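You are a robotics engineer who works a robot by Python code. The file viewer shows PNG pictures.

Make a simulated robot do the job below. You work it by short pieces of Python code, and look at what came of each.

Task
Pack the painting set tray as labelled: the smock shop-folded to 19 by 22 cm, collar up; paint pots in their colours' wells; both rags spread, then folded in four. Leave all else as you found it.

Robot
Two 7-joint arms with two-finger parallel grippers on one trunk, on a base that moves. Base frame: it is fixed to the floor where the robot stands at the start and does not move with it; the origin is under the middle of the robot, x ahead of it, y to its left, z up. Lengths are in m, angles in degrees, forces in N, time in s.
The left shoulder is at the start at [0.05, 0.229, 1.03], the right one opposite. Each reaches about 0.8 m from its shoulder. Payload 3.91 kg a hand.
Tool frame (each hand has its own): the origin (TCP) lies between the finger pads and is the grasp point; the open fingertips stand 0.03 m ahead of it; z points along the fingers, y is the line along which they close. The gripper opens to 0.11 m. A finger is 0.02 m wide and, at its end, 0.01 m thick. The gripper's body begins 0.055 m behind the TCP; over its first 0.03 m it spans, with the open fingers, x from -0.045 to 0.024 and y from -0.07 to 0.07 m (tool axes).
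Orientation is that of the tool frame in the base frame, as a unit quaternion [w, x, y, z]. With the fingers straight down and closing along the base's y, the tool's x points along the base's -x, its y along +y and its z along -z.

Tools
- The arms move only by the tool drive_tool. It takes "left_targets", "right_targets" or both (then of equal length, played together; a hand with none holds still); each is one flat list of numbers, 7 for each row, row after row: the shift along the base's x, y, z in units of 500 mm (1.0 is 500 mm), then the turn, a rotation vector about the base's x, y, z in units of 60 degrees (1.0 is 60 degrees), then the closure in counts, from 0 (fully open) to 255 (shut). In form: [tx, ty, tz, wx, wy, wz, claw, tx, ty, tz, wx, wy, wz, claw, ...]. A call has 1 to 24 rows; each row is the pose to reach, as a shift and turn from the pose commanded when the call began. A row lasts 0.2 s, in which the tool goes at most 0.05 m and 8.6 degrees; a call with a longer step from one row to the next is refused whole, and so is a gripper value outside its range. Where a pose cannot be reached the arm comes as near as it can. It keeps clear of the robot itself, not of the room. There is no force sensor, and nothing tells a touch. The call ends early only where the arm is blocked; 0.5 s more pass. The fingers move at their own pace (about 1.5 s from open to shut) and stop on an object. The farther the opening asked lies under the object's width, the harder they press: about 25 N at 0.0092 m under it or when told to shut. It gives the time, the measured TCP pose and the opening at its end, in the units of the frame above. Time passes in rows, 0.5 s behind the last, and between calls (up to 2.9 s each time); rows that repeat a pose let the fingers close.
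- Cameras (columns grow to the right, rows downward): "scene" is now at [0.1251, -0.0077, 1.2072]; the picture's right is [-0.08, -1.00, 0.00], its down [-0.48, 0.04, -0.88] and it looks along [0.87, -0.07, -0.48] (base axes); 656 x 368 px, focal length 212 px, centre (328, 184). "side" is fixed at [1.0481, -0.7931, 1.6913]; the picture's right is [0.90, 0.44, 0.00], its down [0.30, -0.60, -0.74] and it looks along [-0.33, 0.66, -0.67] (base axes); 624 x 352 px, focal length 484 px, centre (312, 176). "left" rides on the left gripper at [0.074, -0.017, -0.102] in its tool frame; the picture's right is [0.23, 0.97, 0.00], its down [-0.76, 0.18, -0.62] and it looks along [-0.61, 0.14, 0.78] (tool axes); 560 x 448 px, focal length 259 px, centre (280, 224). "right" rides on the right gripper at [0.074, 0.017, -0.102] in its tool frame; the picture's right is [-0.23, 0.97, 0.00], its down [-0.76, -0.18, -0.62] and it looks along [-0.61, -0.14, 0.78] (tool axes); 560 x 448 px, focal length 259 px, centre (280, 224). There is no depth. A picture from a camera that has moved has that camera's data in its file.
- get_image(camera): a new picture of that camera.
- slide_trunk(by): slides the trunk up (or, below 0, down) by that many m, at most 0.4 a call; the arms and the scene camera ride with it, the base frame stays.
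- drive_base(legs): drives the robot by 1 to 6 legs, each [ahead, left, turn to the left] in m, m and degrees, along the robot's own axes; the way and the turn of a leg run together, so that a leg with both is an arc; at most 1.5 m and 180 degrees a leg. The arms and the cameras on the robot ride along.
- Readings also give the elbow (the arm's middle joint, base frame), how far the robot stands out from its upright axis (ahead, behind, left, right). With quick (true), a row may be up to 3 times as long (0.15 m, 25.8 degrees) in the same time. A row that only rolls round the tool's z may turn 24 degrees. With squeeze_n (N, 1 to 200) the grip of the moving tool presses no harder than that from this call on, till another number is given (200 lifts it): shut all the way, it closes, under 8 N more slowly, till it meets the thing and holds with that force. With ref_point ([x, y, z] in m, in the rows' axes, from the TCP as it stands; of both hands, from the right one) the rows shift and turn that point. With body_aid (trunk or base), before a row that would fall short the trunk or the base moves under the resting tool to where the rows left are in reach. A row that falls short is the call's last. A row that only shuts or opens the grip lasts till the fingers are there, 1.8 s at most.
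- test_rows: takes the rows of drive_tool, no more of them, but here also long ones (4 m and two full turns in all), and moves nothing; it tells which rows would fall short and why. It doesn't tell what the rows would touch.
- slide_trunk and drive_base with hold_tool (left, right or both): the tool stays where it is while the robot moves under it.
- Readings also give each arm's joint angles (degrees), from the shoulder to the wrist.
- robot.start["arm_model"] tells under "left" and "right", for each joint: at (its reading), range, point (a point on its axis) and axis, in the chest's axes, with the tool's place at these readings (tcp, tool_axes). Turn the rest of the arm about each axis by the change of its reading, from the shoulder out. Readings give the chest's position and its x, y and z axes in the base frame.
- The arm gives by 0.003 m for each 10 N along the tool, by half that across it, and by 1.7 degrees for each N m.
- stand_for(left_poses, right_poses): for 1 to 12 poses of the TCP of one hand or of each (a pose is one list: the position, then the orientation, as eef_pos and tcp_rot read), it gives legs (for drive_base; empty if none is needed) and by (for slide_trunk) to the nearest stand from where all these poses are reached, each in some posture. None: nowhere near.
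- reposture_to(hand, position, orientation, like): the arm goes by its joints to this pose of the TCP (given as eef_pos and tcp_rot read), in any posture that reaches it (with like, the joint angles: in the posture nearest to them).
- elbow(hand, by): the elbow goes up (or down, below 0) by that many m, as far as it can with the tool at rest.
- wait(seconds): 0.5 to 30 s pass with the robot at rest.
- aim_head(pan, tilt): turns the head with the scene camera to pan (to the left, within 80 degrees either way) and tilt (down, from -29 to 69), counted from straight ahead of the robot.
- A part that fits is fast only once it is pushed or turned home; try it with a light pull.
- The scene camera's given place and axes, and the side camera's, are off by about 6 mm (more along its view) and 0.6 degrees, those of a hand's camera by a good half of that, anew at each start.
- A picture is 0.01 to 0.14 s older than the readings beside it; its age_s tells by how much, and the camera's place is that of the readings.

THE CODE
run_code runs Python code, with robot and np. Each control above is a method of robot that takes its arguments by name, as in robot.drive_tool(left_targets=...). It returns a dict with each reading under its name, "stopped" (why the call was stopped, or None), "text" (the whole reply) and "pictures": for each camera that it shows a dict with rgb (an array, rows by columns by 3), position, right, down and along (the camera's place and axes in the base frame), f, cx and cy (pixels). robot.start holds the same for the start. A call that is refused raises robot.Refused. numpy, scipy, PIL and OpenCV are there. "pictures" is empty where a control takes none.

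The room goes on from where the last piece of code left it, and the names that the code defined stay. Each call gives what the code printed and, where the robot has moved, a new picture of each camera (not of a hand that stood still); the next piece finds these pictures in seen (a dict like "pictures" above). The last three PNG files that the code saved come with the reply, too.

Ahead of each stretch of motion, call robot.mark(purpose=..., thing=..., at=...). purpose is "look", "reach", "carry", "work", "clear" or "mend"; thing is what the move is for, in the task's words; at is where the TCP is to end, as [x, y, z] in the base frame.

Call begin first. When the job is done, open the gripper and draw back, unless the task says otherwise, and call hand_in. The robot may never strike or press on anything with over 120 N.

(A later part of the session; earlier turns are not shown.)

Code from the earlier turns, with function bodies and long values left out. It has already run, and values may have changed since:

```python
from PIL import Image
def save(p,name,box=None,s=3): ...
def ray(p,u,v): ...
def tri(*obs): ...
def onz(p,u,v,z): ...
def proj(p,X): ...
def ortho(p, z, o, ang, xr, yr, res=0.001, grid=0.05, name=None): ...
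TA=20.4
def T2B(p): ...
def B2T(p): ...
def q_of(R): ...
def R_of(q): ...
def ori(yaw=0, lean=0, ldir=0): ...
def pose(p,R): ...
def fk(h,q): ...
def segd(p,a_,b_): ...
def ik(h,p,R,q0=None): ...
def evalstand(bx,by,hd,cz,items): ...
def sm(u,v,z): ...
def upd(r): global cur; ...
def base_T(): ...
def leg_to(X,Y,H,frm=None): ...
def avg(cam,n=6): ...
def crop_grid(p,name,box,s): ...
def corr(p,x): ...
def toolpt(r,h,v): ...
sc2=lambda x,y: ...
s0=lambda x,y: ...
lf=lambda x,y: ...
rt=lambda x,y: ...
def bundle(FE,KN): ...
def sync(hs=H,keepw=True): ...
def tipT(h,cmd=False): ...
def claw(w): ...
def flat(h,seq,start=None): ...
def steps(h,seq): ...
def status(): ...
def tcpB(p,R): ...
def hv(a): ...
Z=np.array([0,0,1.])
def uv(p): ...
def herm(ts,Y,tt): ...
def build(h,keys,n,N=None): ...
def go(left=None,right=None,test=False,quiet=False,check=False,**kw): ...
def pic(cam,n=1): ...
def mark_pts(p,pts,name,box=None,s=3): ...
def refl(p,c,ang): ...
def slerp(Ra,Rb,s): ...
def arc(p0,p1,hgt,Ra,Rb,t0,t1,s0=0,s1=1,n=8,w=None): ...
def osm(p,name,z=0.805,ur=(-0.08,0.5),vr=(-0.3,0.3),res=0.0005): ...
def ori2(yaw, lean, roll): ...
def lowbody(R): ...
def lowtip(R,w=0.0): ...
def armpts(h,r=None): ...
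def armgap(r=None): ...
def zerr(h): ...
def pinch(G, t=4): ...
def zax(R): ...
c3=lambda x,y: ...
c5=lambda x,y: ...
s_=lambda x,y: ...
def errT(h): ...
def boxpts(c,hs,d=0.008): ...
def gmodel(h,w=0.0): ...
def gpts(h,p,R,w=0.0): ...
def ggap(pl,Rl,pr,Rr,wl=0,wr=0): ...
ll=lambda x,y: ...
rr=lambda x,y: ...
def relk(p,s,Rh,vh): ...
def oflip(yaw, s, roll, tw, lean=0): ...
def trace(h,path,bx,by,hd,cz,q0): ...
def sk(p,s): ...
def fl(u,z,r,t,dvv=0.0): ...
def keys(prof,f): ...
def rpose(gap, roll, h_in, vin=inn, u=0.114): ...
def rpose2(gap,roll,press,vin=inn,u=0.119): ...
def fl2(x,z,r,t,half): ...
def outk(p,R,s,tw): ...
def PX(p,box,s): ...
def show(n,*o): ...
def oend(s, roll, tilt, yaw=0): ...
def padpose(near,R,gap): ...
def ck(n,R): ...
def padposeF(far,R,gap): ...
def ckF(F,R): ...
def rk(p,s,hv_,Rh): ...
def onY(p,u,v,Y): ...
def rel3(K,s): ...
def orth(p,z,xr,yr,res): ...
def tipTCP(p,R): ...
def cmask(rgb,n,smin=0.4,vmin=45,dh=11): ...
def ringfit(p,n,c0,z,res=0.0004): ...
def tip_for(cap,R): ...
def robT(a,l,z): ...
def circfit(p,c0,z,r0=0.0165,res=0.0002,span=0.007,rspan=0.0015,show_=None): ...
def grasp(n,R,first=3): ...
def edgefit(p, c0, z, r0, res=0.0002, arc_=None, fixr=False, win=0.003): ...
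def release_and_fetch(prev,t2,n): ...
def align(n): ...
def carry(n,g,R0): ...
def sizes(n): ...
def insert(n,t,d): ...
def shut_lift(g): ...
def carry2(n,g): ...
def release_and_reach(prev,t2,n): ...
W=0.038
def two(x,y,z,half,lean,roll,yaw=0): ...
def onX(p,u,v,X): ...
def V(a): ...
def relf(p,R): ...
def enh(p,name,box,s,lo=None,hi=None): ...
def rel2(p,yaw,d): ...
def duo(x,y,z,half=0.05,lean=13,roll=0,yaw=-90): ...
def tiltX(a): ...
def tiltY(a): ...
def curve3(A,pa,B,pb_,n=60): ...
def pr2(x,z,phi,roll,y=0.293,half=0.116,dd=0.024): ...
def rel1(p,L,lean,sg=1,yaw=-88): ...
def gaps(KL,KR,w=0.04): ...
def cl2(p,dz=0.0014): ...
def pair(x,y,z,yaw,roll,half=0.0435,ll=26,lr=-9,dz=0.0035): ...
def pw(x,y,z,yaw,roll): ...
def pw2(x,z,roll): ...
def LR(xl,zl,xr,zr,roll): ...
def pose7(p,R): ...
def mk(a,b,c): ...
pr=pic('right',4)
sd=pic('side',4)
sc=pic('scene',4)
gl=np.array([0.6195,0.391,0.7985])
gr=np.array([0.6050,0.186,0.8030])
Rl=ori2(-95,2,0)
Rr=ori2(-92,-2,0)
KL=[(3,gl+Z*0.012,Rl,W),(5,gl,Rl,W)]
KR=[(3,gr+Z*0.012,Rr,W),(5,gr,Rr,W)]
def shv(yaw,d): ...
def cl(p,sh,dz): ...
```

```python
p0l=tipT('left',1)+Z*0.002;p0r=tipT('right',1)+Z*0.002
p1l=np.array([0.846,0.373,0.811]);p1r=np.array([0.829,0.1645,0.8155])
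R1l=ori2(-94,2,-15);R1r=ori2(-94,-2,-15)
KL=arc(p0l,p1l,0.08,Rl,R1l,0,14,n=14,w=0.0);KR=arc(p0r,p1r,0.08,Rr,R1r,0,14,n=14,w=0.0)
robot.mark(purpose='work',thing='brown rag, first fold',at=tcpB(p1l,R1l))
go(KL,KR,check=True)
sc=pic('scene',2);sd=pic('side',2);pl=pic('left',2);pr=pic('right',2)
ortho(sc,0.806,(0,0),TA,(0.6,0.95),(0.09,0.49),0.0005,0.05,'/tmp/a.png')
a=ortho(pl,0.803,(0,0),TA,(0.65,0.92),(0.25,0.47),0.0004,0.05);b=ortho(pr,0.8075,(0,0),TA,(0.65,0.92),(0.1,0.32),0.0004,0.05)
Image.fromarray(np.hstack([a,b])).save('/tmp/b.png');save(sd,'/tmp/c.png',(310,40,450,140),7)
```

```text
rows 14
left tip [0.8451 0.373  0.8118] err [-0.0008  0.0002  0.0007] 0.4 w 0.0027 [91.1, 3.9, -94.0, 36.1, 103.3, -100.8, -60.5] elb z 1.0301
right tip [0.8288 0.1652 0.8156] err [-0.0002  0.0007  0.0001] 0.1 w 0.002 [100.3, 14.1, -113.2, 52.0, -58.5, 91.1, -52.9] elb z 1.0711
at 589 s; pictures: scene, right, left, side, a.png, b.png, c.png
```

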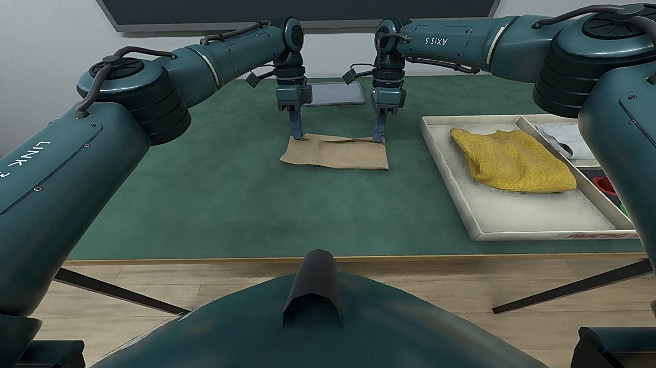

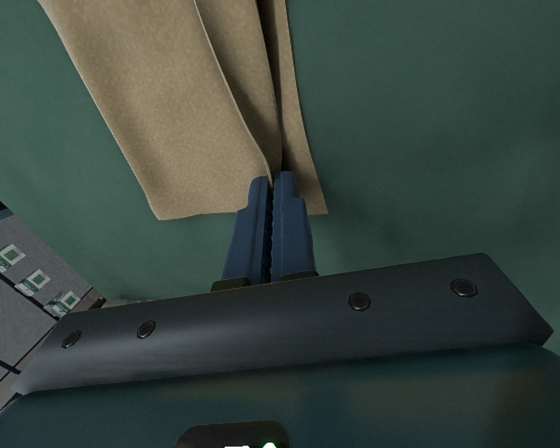

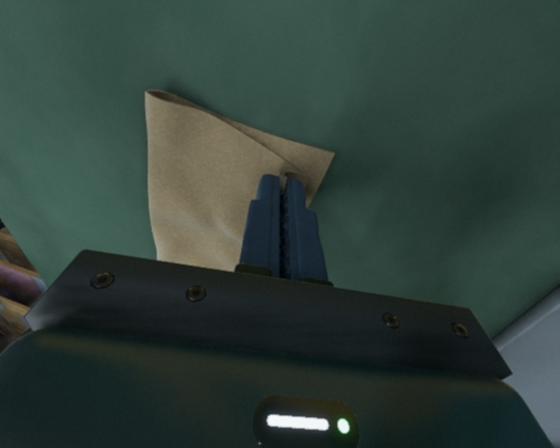

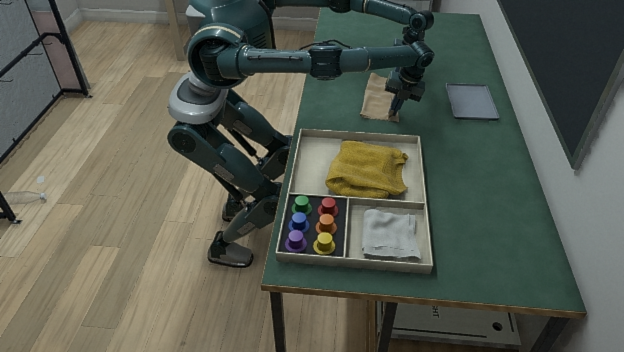

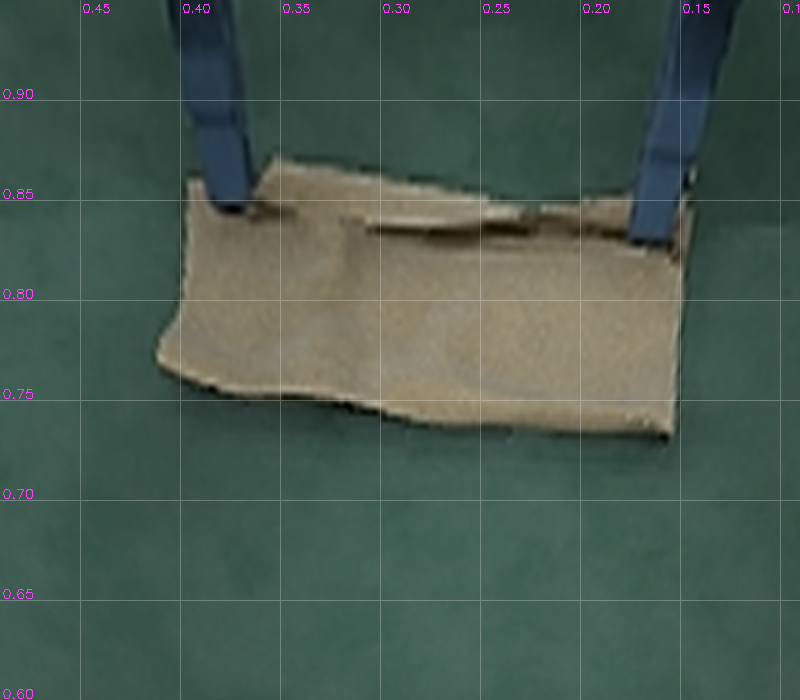

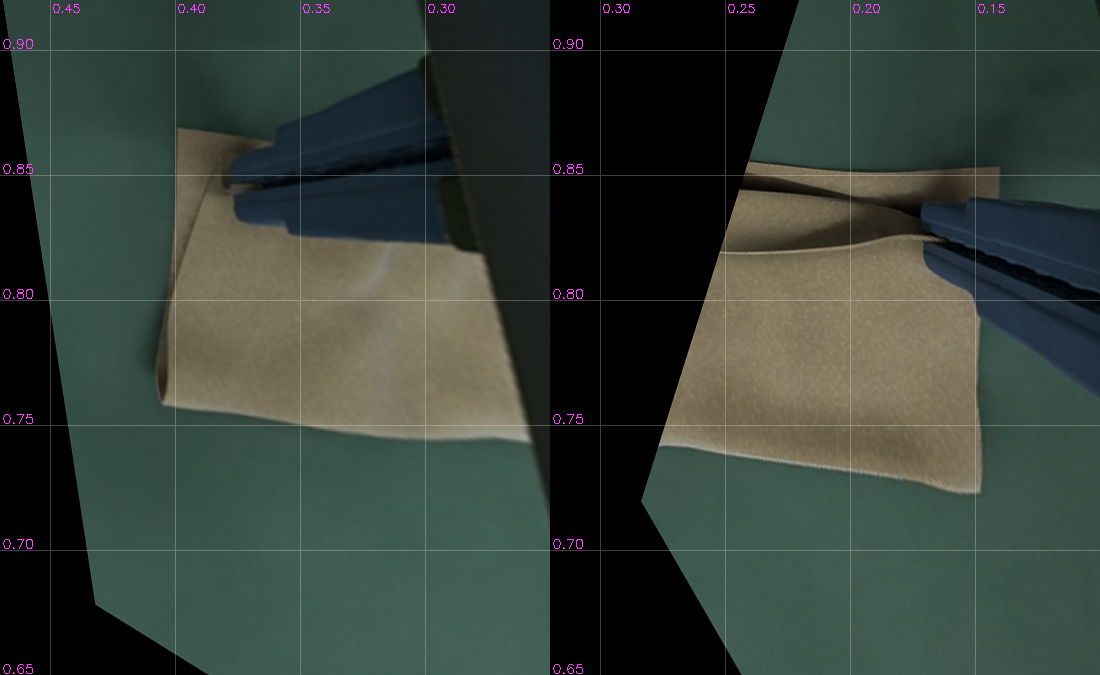

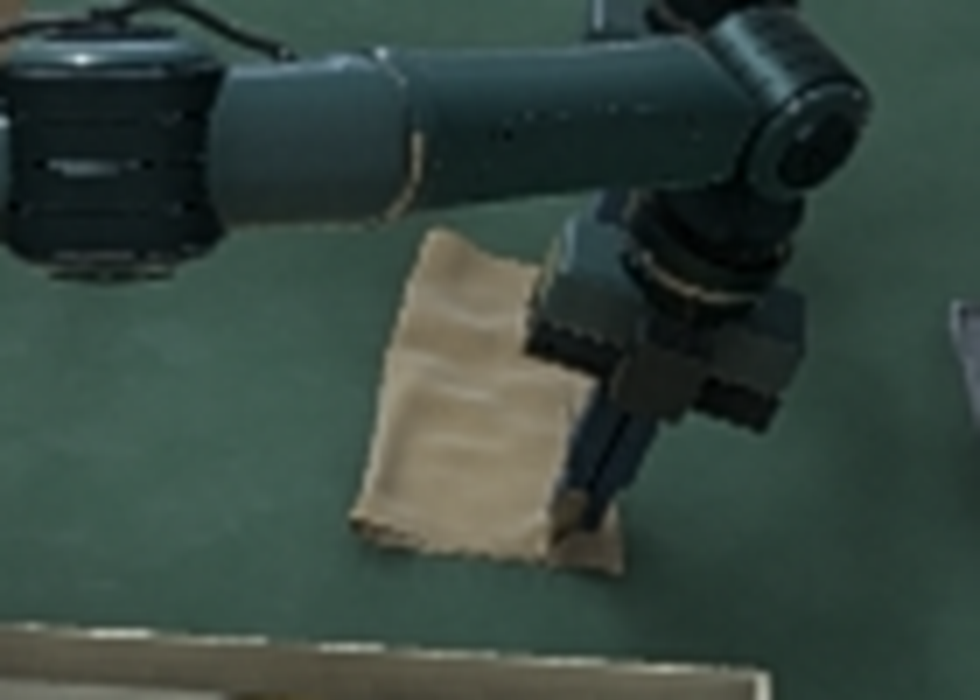

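```python
pL=np.array([0.838,0.376,0.8055]);pR=np.array([0.827,0.1655,0.8100])
KL=rel1(pL,0.013,2,1,-94);KR=rel1(pR,0.015,-2,1,-94)
KL=[(k[0]+0.5,*k[1:]) for k in KL];KR=[(k[0]+0.5,*k[1:]) for k in KR]
KL+=[(8,KL[-1][1]+np.array([0.004,0.0,0.05]),ori2(-90,2,0),0.03)]
KR+=[(8,KR[-1][1]+np.array([0.004,0.0,0.05]),ori2(-90,-2,0),0.03)]
robot.mark(purpose='clear',thing='brown rag, first fold',at=tcpB(KL[-1][1],KL[-1][2]))
go(KL,KR,check=True)
sc=pic('scene',2);sd=pic('side',2);pl=pic('left',2);pr=pic('right',2)
ortho(sc,0.804,(0,0),TA,(0.6,0.95),(0.09,0.49),0.0005,0.05,'/tmp/a.png')
a=ortho(pl,0.802,(0,0),TA,(0.65,0.92),(0.25,0.47),0.0004,0.05);b=ortho(pr,0.8065,(0,0),TA,(0.65,0.92),(0.1,0.32),0.0004,0.05)
Image.fromarray(np.hstack([a,b])).save('/tmp/b.png');save(sd,'/tmp/c.png',(310,40,450,140),7)
```

```text
rows 8
left tip [0.8681 0.3744 0.8577] err [0.0001 0.0001 0.0002] 0.1 w 0.03 [98.2, 12.7, -95.0, 55.0, 99.7, -90.6, -47.7] elb z 1.0639
right tip [0.8591 0.1639 0.8626] err [0.0002 0.0002 0.0006] 0.2 w 0.0297 [108.6, 18.0, -114.0, 62.0, -64.2, 81.8, -51.7] elb z 1.11
at 591 s; pictures: scene, right, left, side, a.png, b.png, c.png
```

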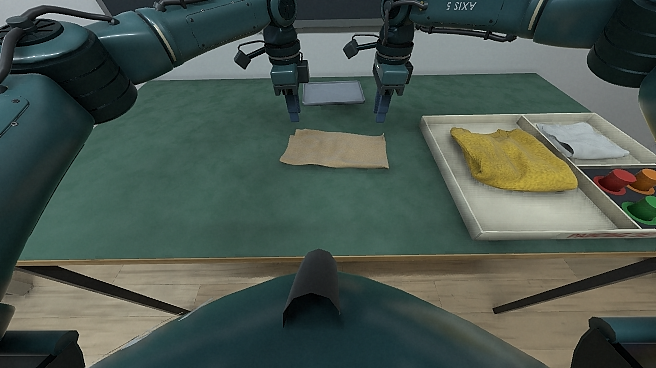

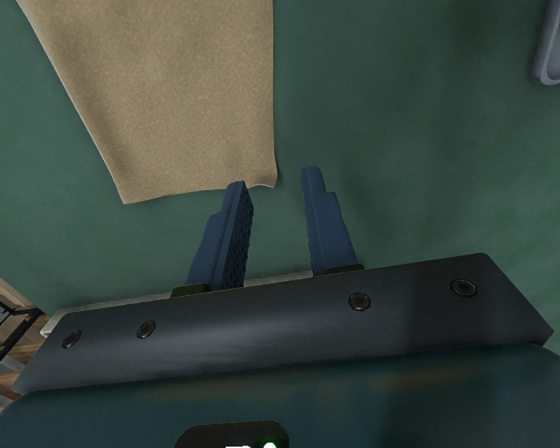

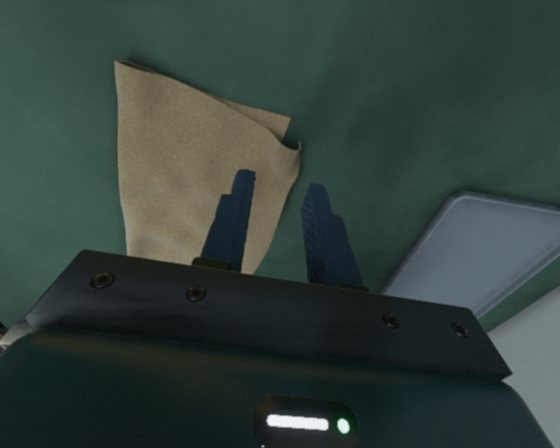

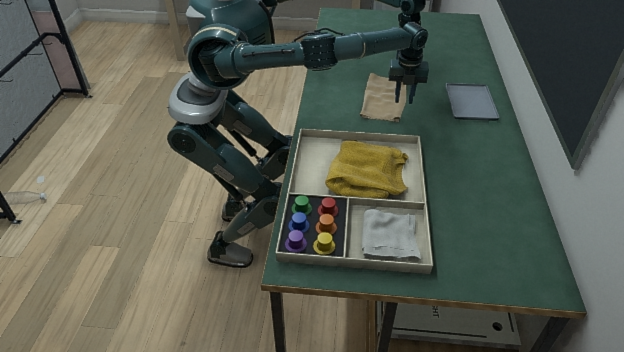

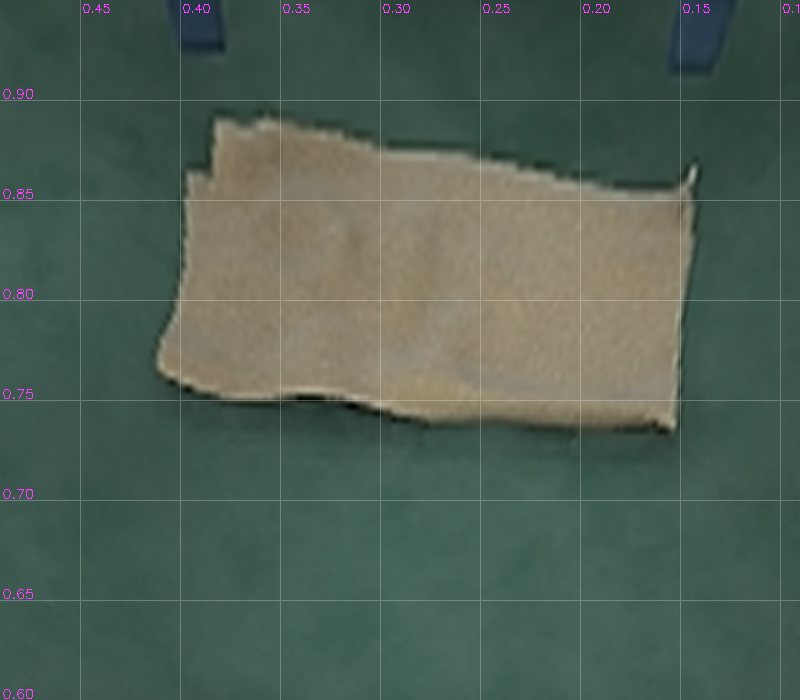

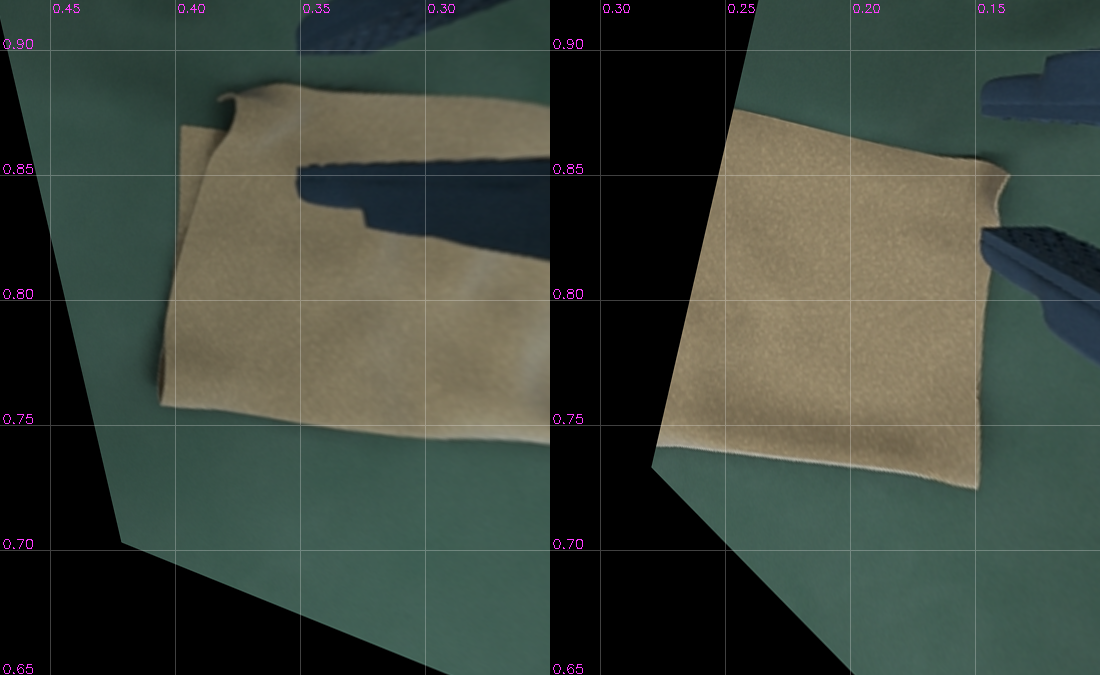

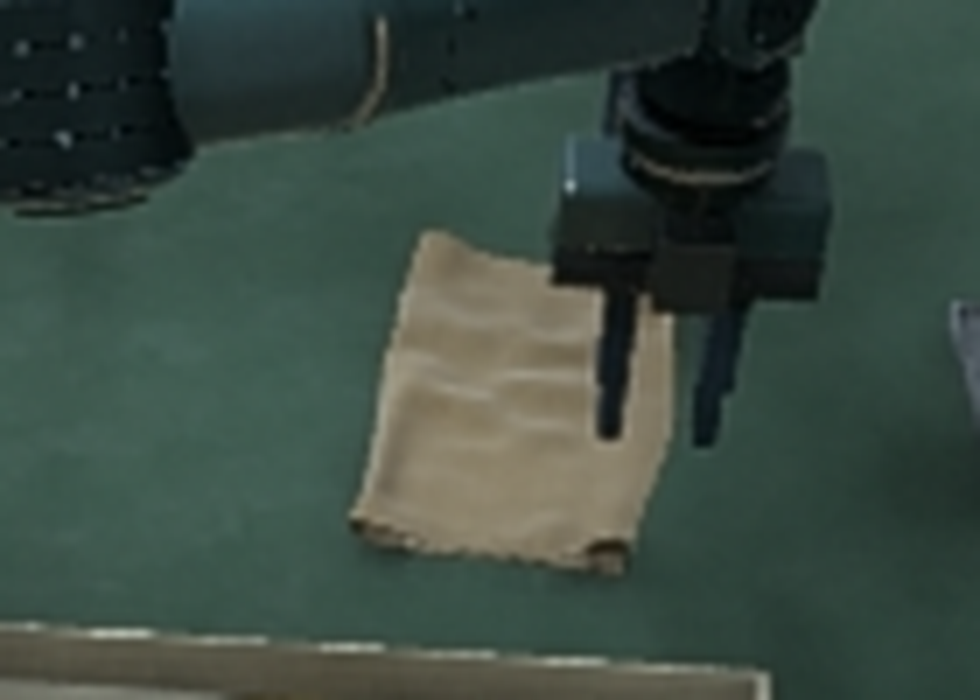

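```python
hl,hr=pair(0.788,0.158,0.85,-4,4.5,half=0.047)
KL=[(5,np.array([0.80,0.33,0.87]),ori2(-55,12,2),W),(9,np.array([0.745,0.24,0.865]),ori2(-22,23,4),W),(12,hl[0],hl[1],W)]
KR=[(10,hr[0]+np.array([0.004,0,0.004]),hr[1],W),(12,hr[0],hr[1],W)]
gaps(KL,KR);go(KL,KR,test=True)
a,b=pair(0.7905,0.156,0.803,-4,4.5)
print(go([(4,a[0],a[1],W)],[(4,b[0],b[1],W)],test=True))
```

```text
[(0.209, 0.074), (0.203, 0.073), (0.196, 0.069), (0.188, 0.065), (0.179, 0.059), (0.167, 0.053), (0.153, 0.048), (0.14, 0.045), (0.128, 0.042), (0.114, 0.037), (0.1, 0.033), (0.094, 0.03)]
rows 17 every row is in reach
rows 14 every row is in reach
True
at 591 s; pictures: scene, side
```

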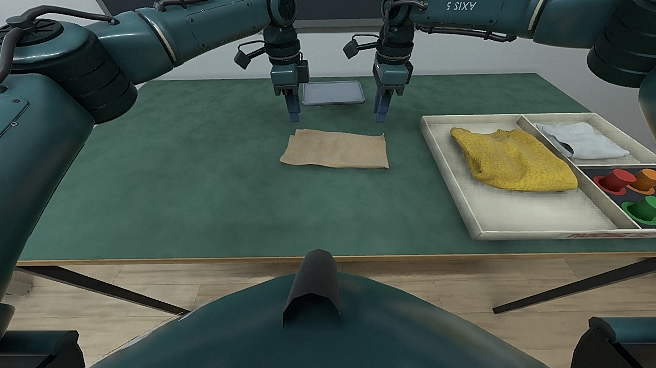

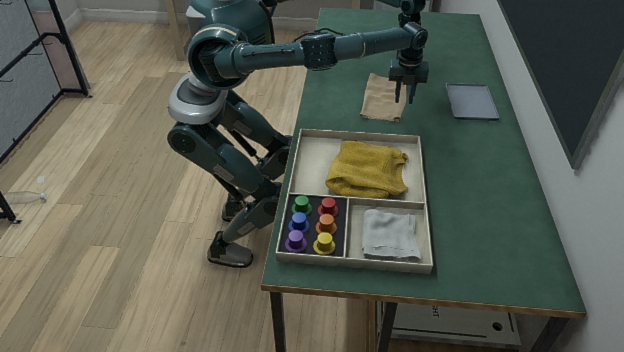

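```python
hl,hr=pair(0.789,0.157,0.84,-4,4.5,half=0.046)
KL=[(5,np.array([0.80,0.33,0.87]),ori2(-55,12,2),W),(9,np.array([0.745,0.24,0.86]),ori2(-22,23,4),W),(12,hl[0],hl[1],W)]
KR=[(10,hr[0]+np.array([0.004,0,0.004]),hr[1],W),(12,hr[0],hr[1],W)]
robot.mark(purpose='reach',thing='brown rag, right end of the strip',at=tcpB(*hl))
go(KL,KR,check=True)
sd=pic('side',2);pl=pic('left',2);pr=pic('right',2)
a=ortho(pl,0.802,(0,0),TA,(0.68,0.9),(0.08,0.26),0.0003,0.02);b=ortho(pr,0.8065,(0,0),TA,(0.68,0.9),(0.08,0.26),0.0003,0.02)
Image.fromarray(np.hstack([a,b])).save('/tmp/b.png');save(sd,'/tmp/c.png',(310,40,450,140),7)
```

```text
rows 17
left tip [0.7422 0.1603 0.84  ] err [-0.001   0.     -0.0001] 0.3 w 0.038 [102.6, -10.1, -100.5, 81.9, 77.7, -83.0, 88.9] elb z 1.0869
right tip [0.8347 0.1544 0.8433] err [-0.0003  0.0007 -0.0001] 0.3 w 0.0387 [101.5, 21.1, -105.5, 60.8, -66.1, 89.3, -139.0] elb z 1.078
at 595 s; pictures: scene, right, left, side, b.png, c.png
```

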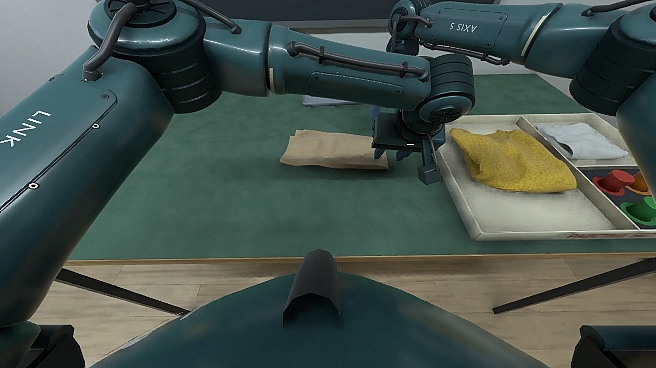

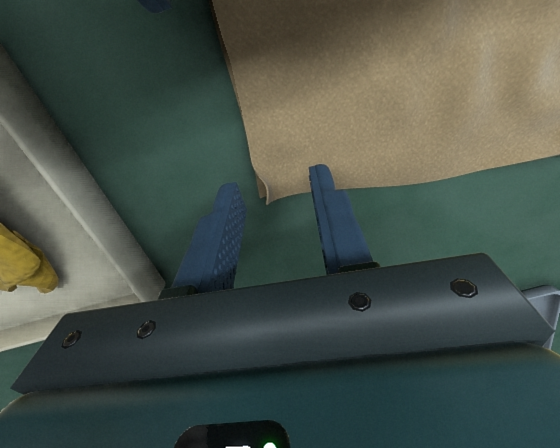

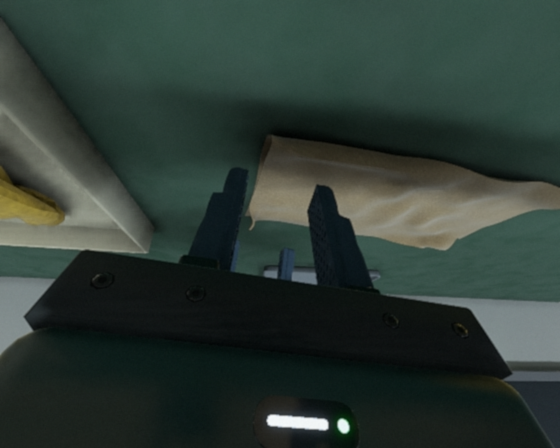

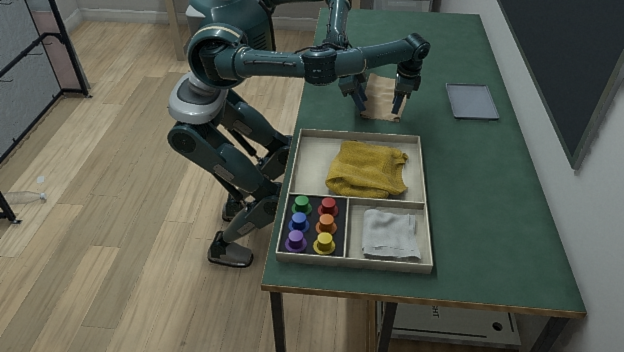

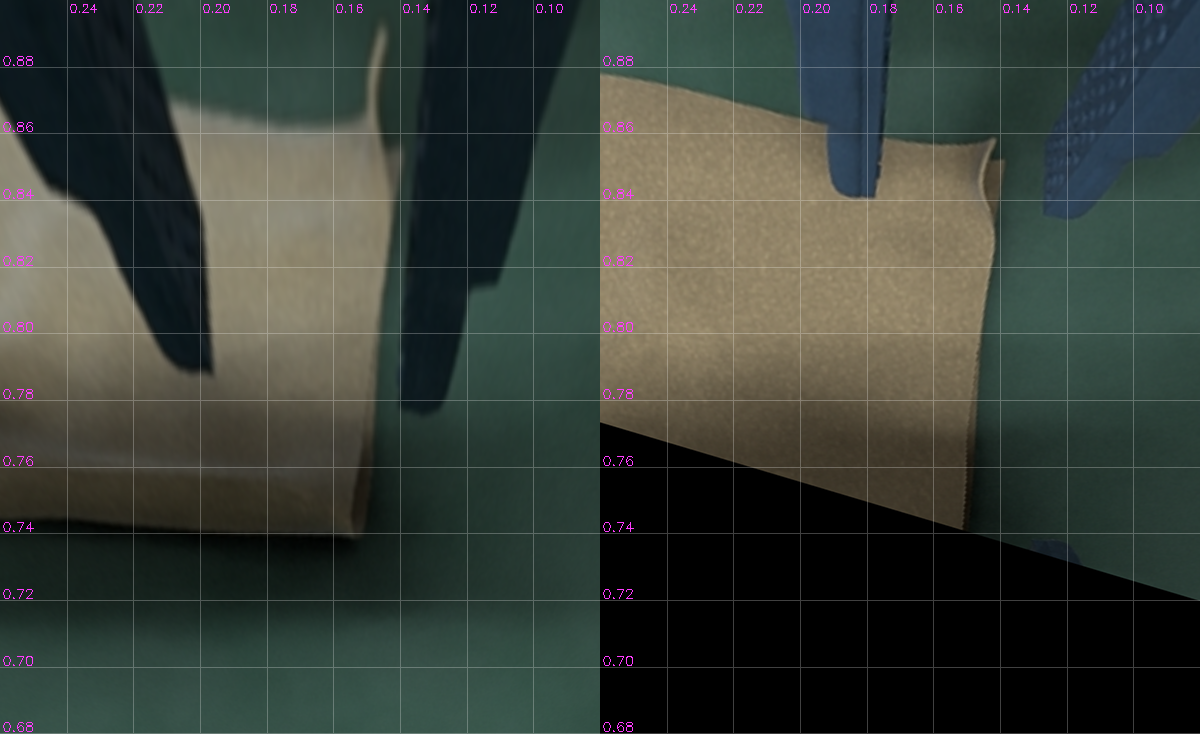

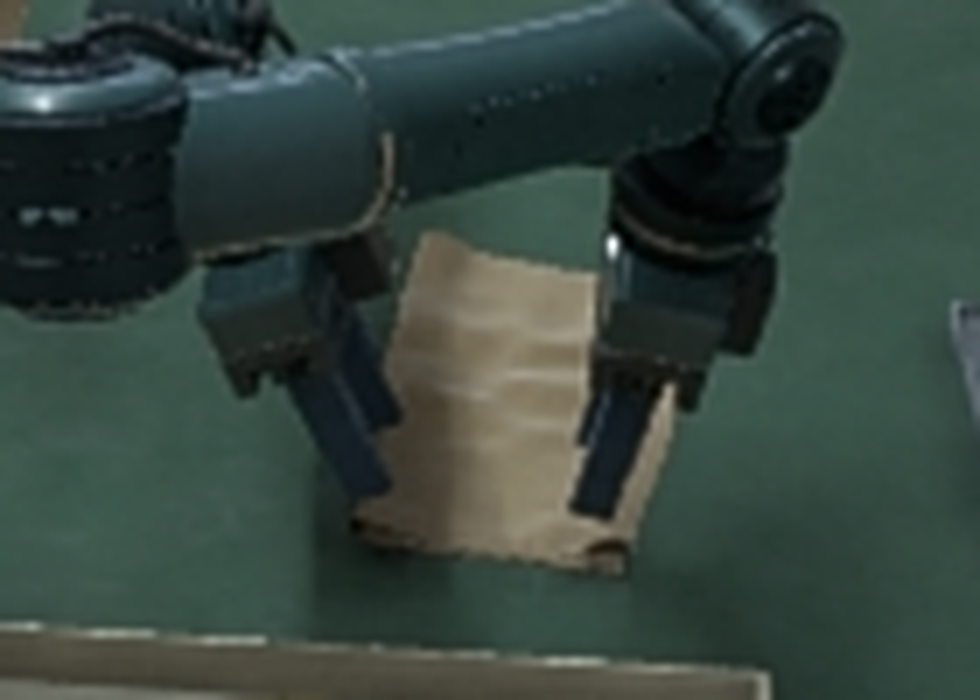

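```python
gl=np.array([0.749,0.160,0.8022]);gr=np.array([0.835,0.152,0.8050])
Rl=ori2(-4,26,4.7);Rr=ori2(-4,-9,4.7)
KL=[(2,gl+Z*0.014,Rl,W),(4,gl,Rl,W)];KR=[(2,gr+Z*0.014,Rr,W),(4,gr,Rr,W)]
gaps(KL,KR)
robot.mark(purpose='reach',thing='brown rag, right end of the strip',at=tcpB(gl,Rl))
go(KL,KR,check=True)
save(pic('left',2),'/tmp/a.png',(140,80,420,300),3);save(pic('right',2),'/tmp/b.png',(140,80,420,300),3)
```

```text
[(0.089, 0.025), (0.086, 0.023), (0.086, 0.023), (0.086, 0.023)]
rows 4
left tip [0.7485 0.1601 0.805 ] err [-0.0006  0.0002  0.0027] 0.4 w 0.0375 [99.2, -10.8, -104.1, 80.6, 74.7, -79.5, 89.7] elb z 1.0689
right tip [0.8352 0.1523 0.8071] err [0.0001 0.0003 0.0022] 0.4 w 0.0387 [97.8, 21.6, -106.2, 61.2, -67.7, 85.6, -140.0] elb z 1.061
at 596 s; pictures: scene, right, left, side, a.png, b.png
```

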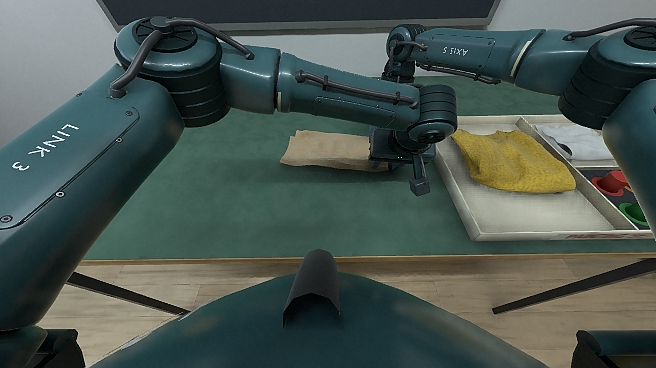

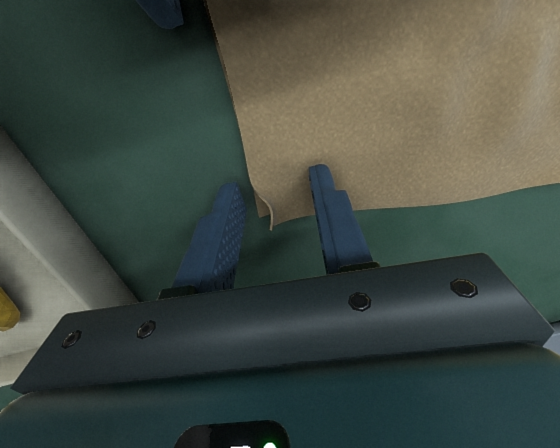

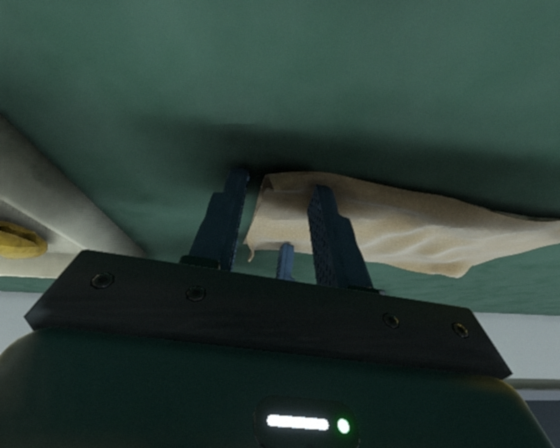

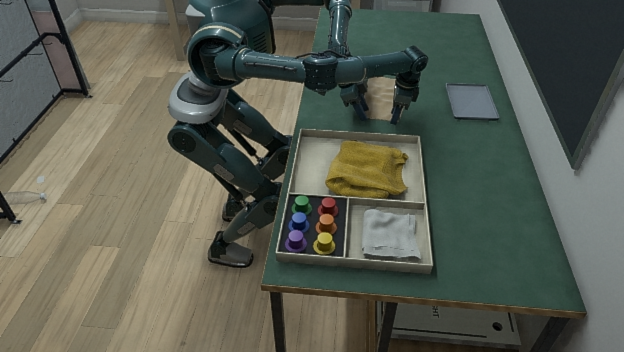

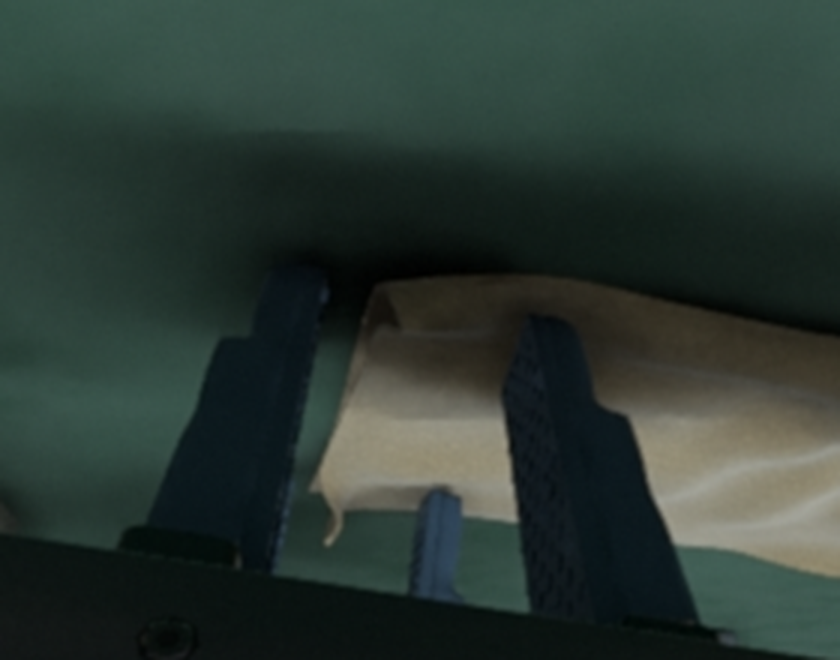

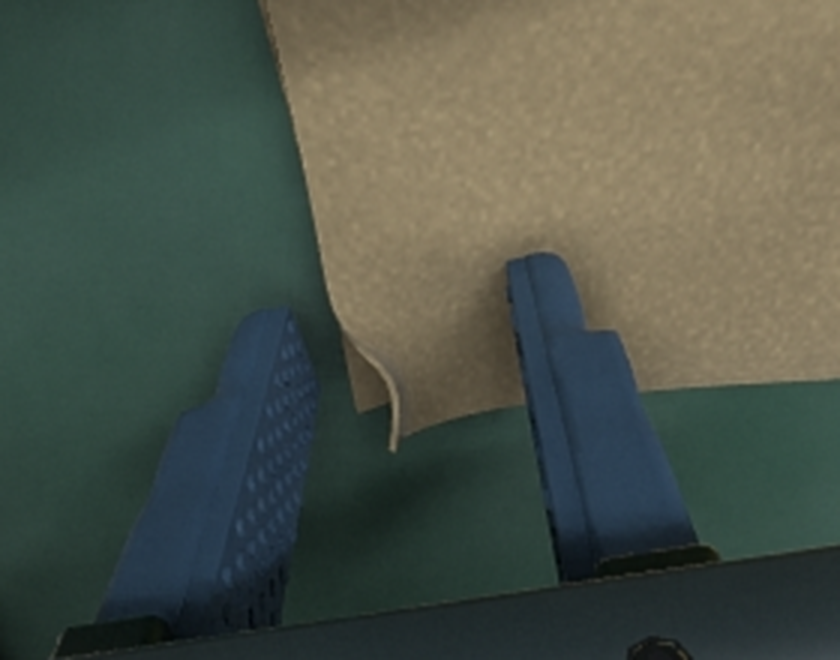

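```python
sh=shv(-4,0.0175)
robot.mark(purpose='reach',thing='brown rag, pinch both plies',at=tcpB(gl+sh,Rl))
go(cl2(gl,0.0012),cl2(gr,0.0016))
enh(pic('left',3),'/tmp/a.png',(210,130,370,270),6);enh(pic('right',3),'/tmp/b.png',(200,110,360,250),6);enh(pic('side',3),'/tmp/c.png',(340,80,420,135),12)
```

```text
rows 5
left tip [0.75   0.1754 0.8047] err [-0.0004 -0.0019  0.0036] 0.6 w 0.0043 [99.3, -7.8, -104.2, 84.0, 74.0, -79.3, 90.0] elb z 1.0701
right tip [0.8356 0.1688 0.8069] err [-0.0007 -0.0005  0.0036] 0.4 w 0.0035 [97.5, 19.0, -105.9, 59.7, -67.8, 85.8, -138.9] elb z 1.06
at 598 s; pictures: scene, right, left, side, a.png, b.png, c.png
```

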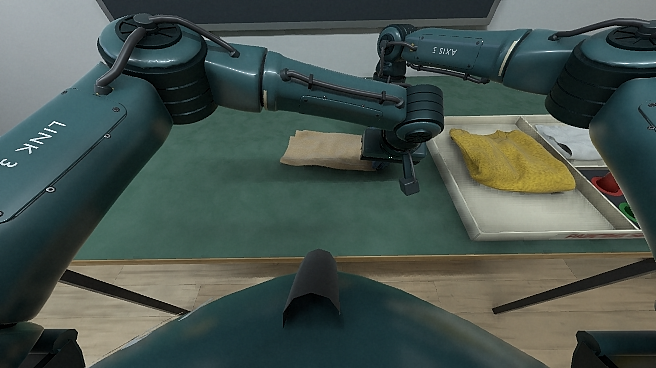

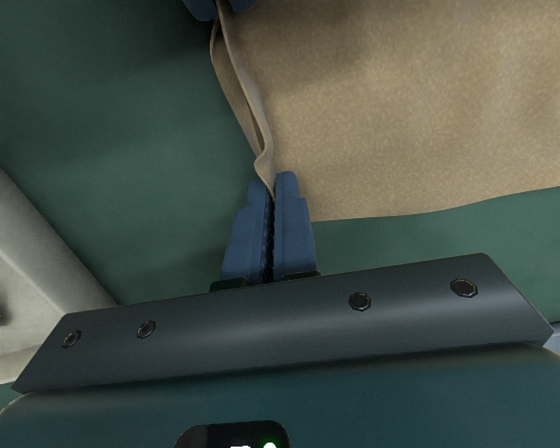

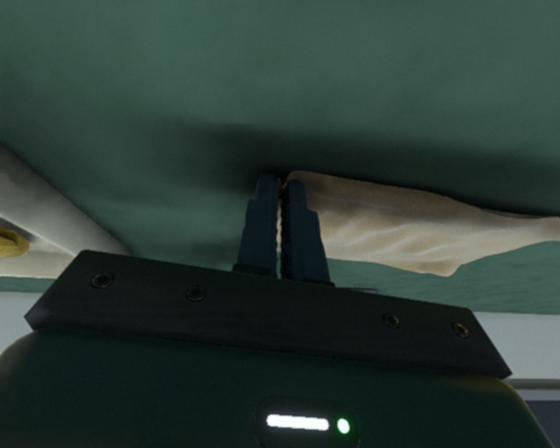

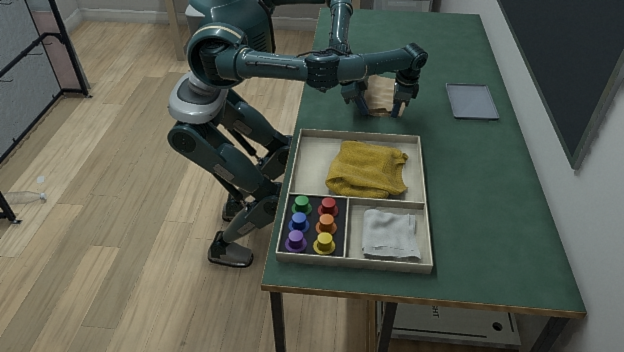

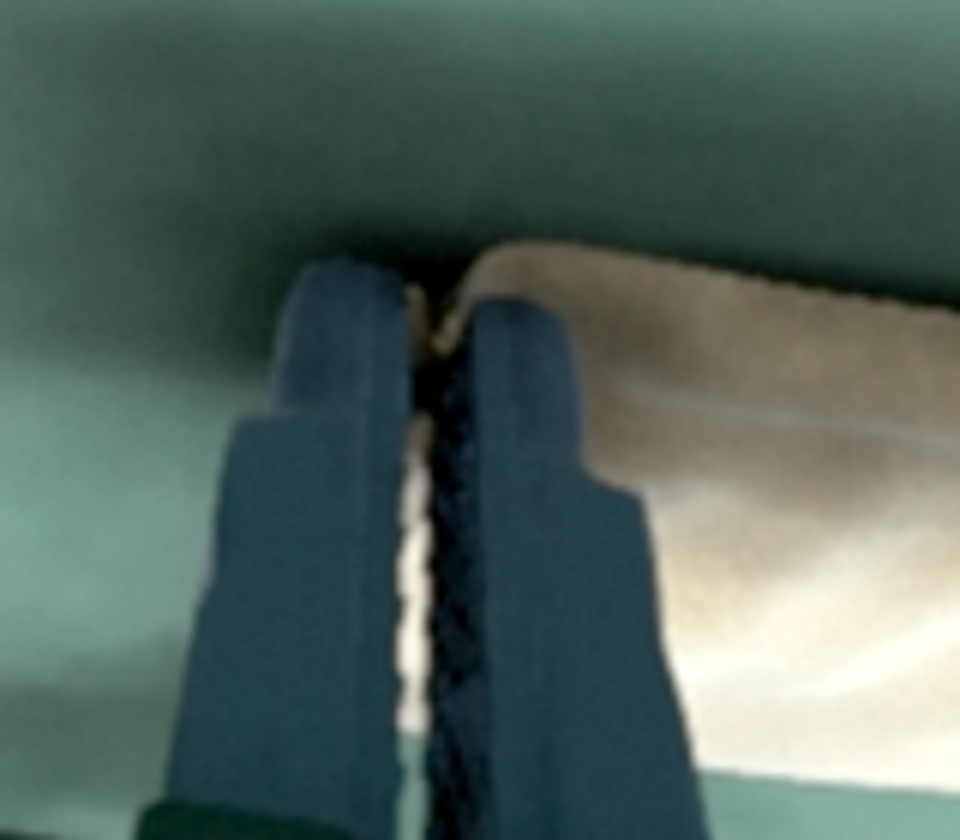

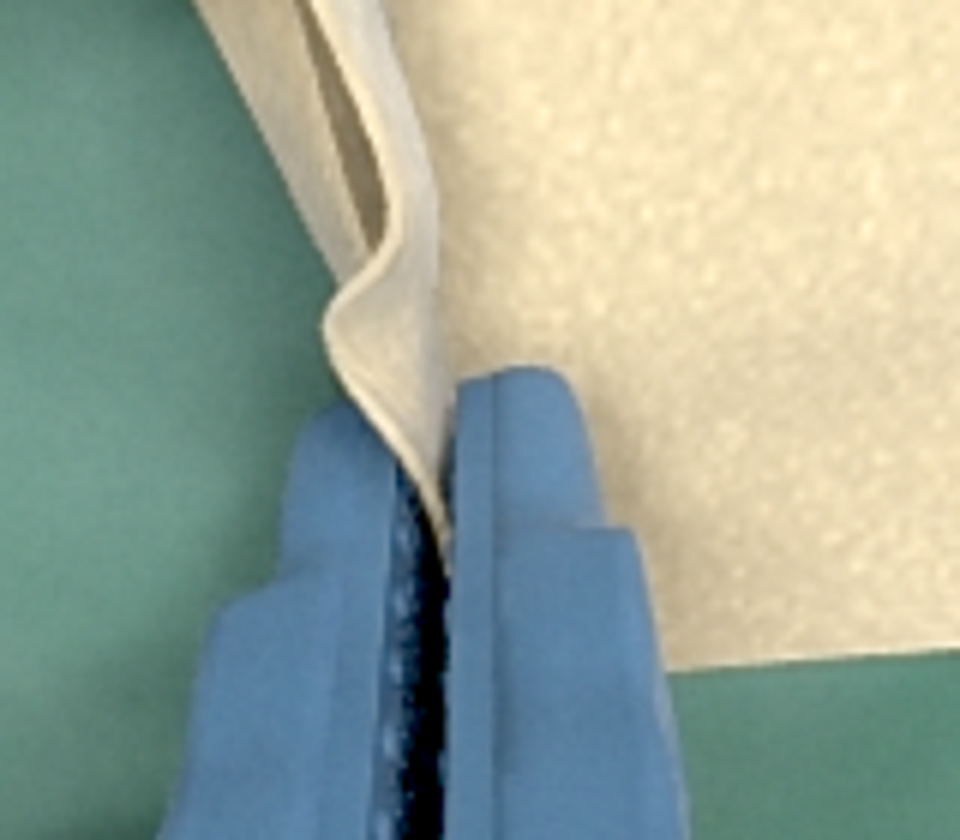

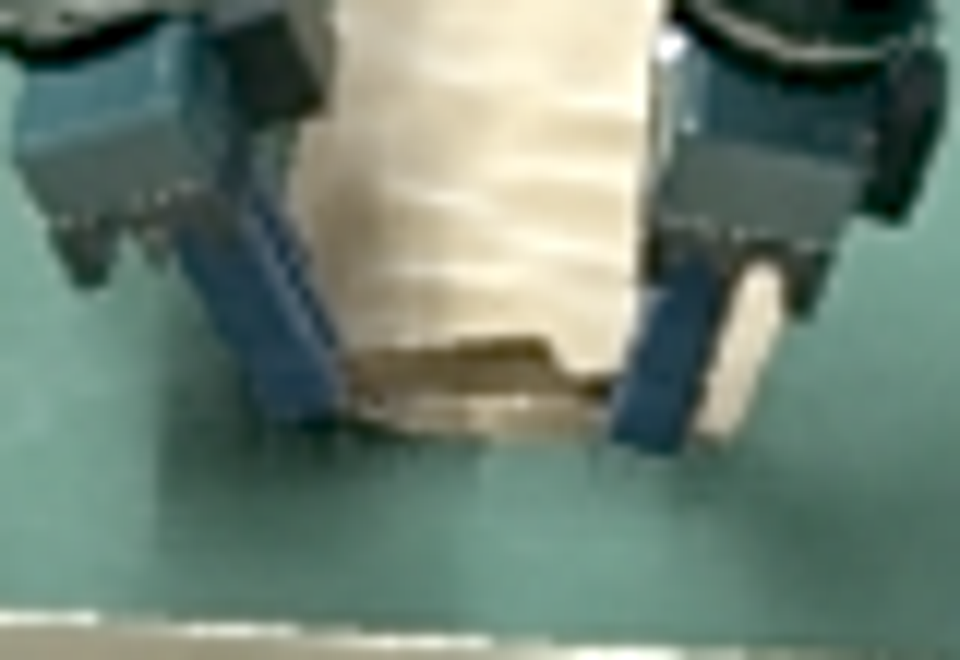

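```python
pL=tipT('left',1);pR=tipT('right',1)
d=np.array([0.001,0.015,0.085])
robot.mark(purpose='carry',thing='brown rag, lift the strip',at=tcpB(pL+d,Rl))
go([(1,pL+Z*0.012,None,0.0),(4,pL+d,None,0.0)],[(1,pR+Z*0.012,None,0.0),(4,pR+d,None,0.0)],check=True)
enh(pic('left',3),'/tmp/a.png',(160,80,420,280),4);enh(pic('right',3),'/tmp/b.png',(160,40,420,250),4);enh(pic('side',3),'/tmp/c.png',(335,50,435,135),10)
```

```text
rows 4
left tip [0.7504 0.1928 0.8863] err [-0.0007  0.0004  0.0003] 0.3 w 0.0032 [107.3, -3.5, -97.3, 86.3, 81.5, -85.3, 85.8] elb z 1.1141
right tip [0.8366 0.1851 0.8885] err [-0.0007  0.0008  0.0001] 0.3 w 0.003 [104.3, 16.0, -102.4, 55.8, -64.8, 94.4, -137.9] elb z 1.0951
at 599 s; pictures: scene, right, left, side, a.png, b.png, c.png
```

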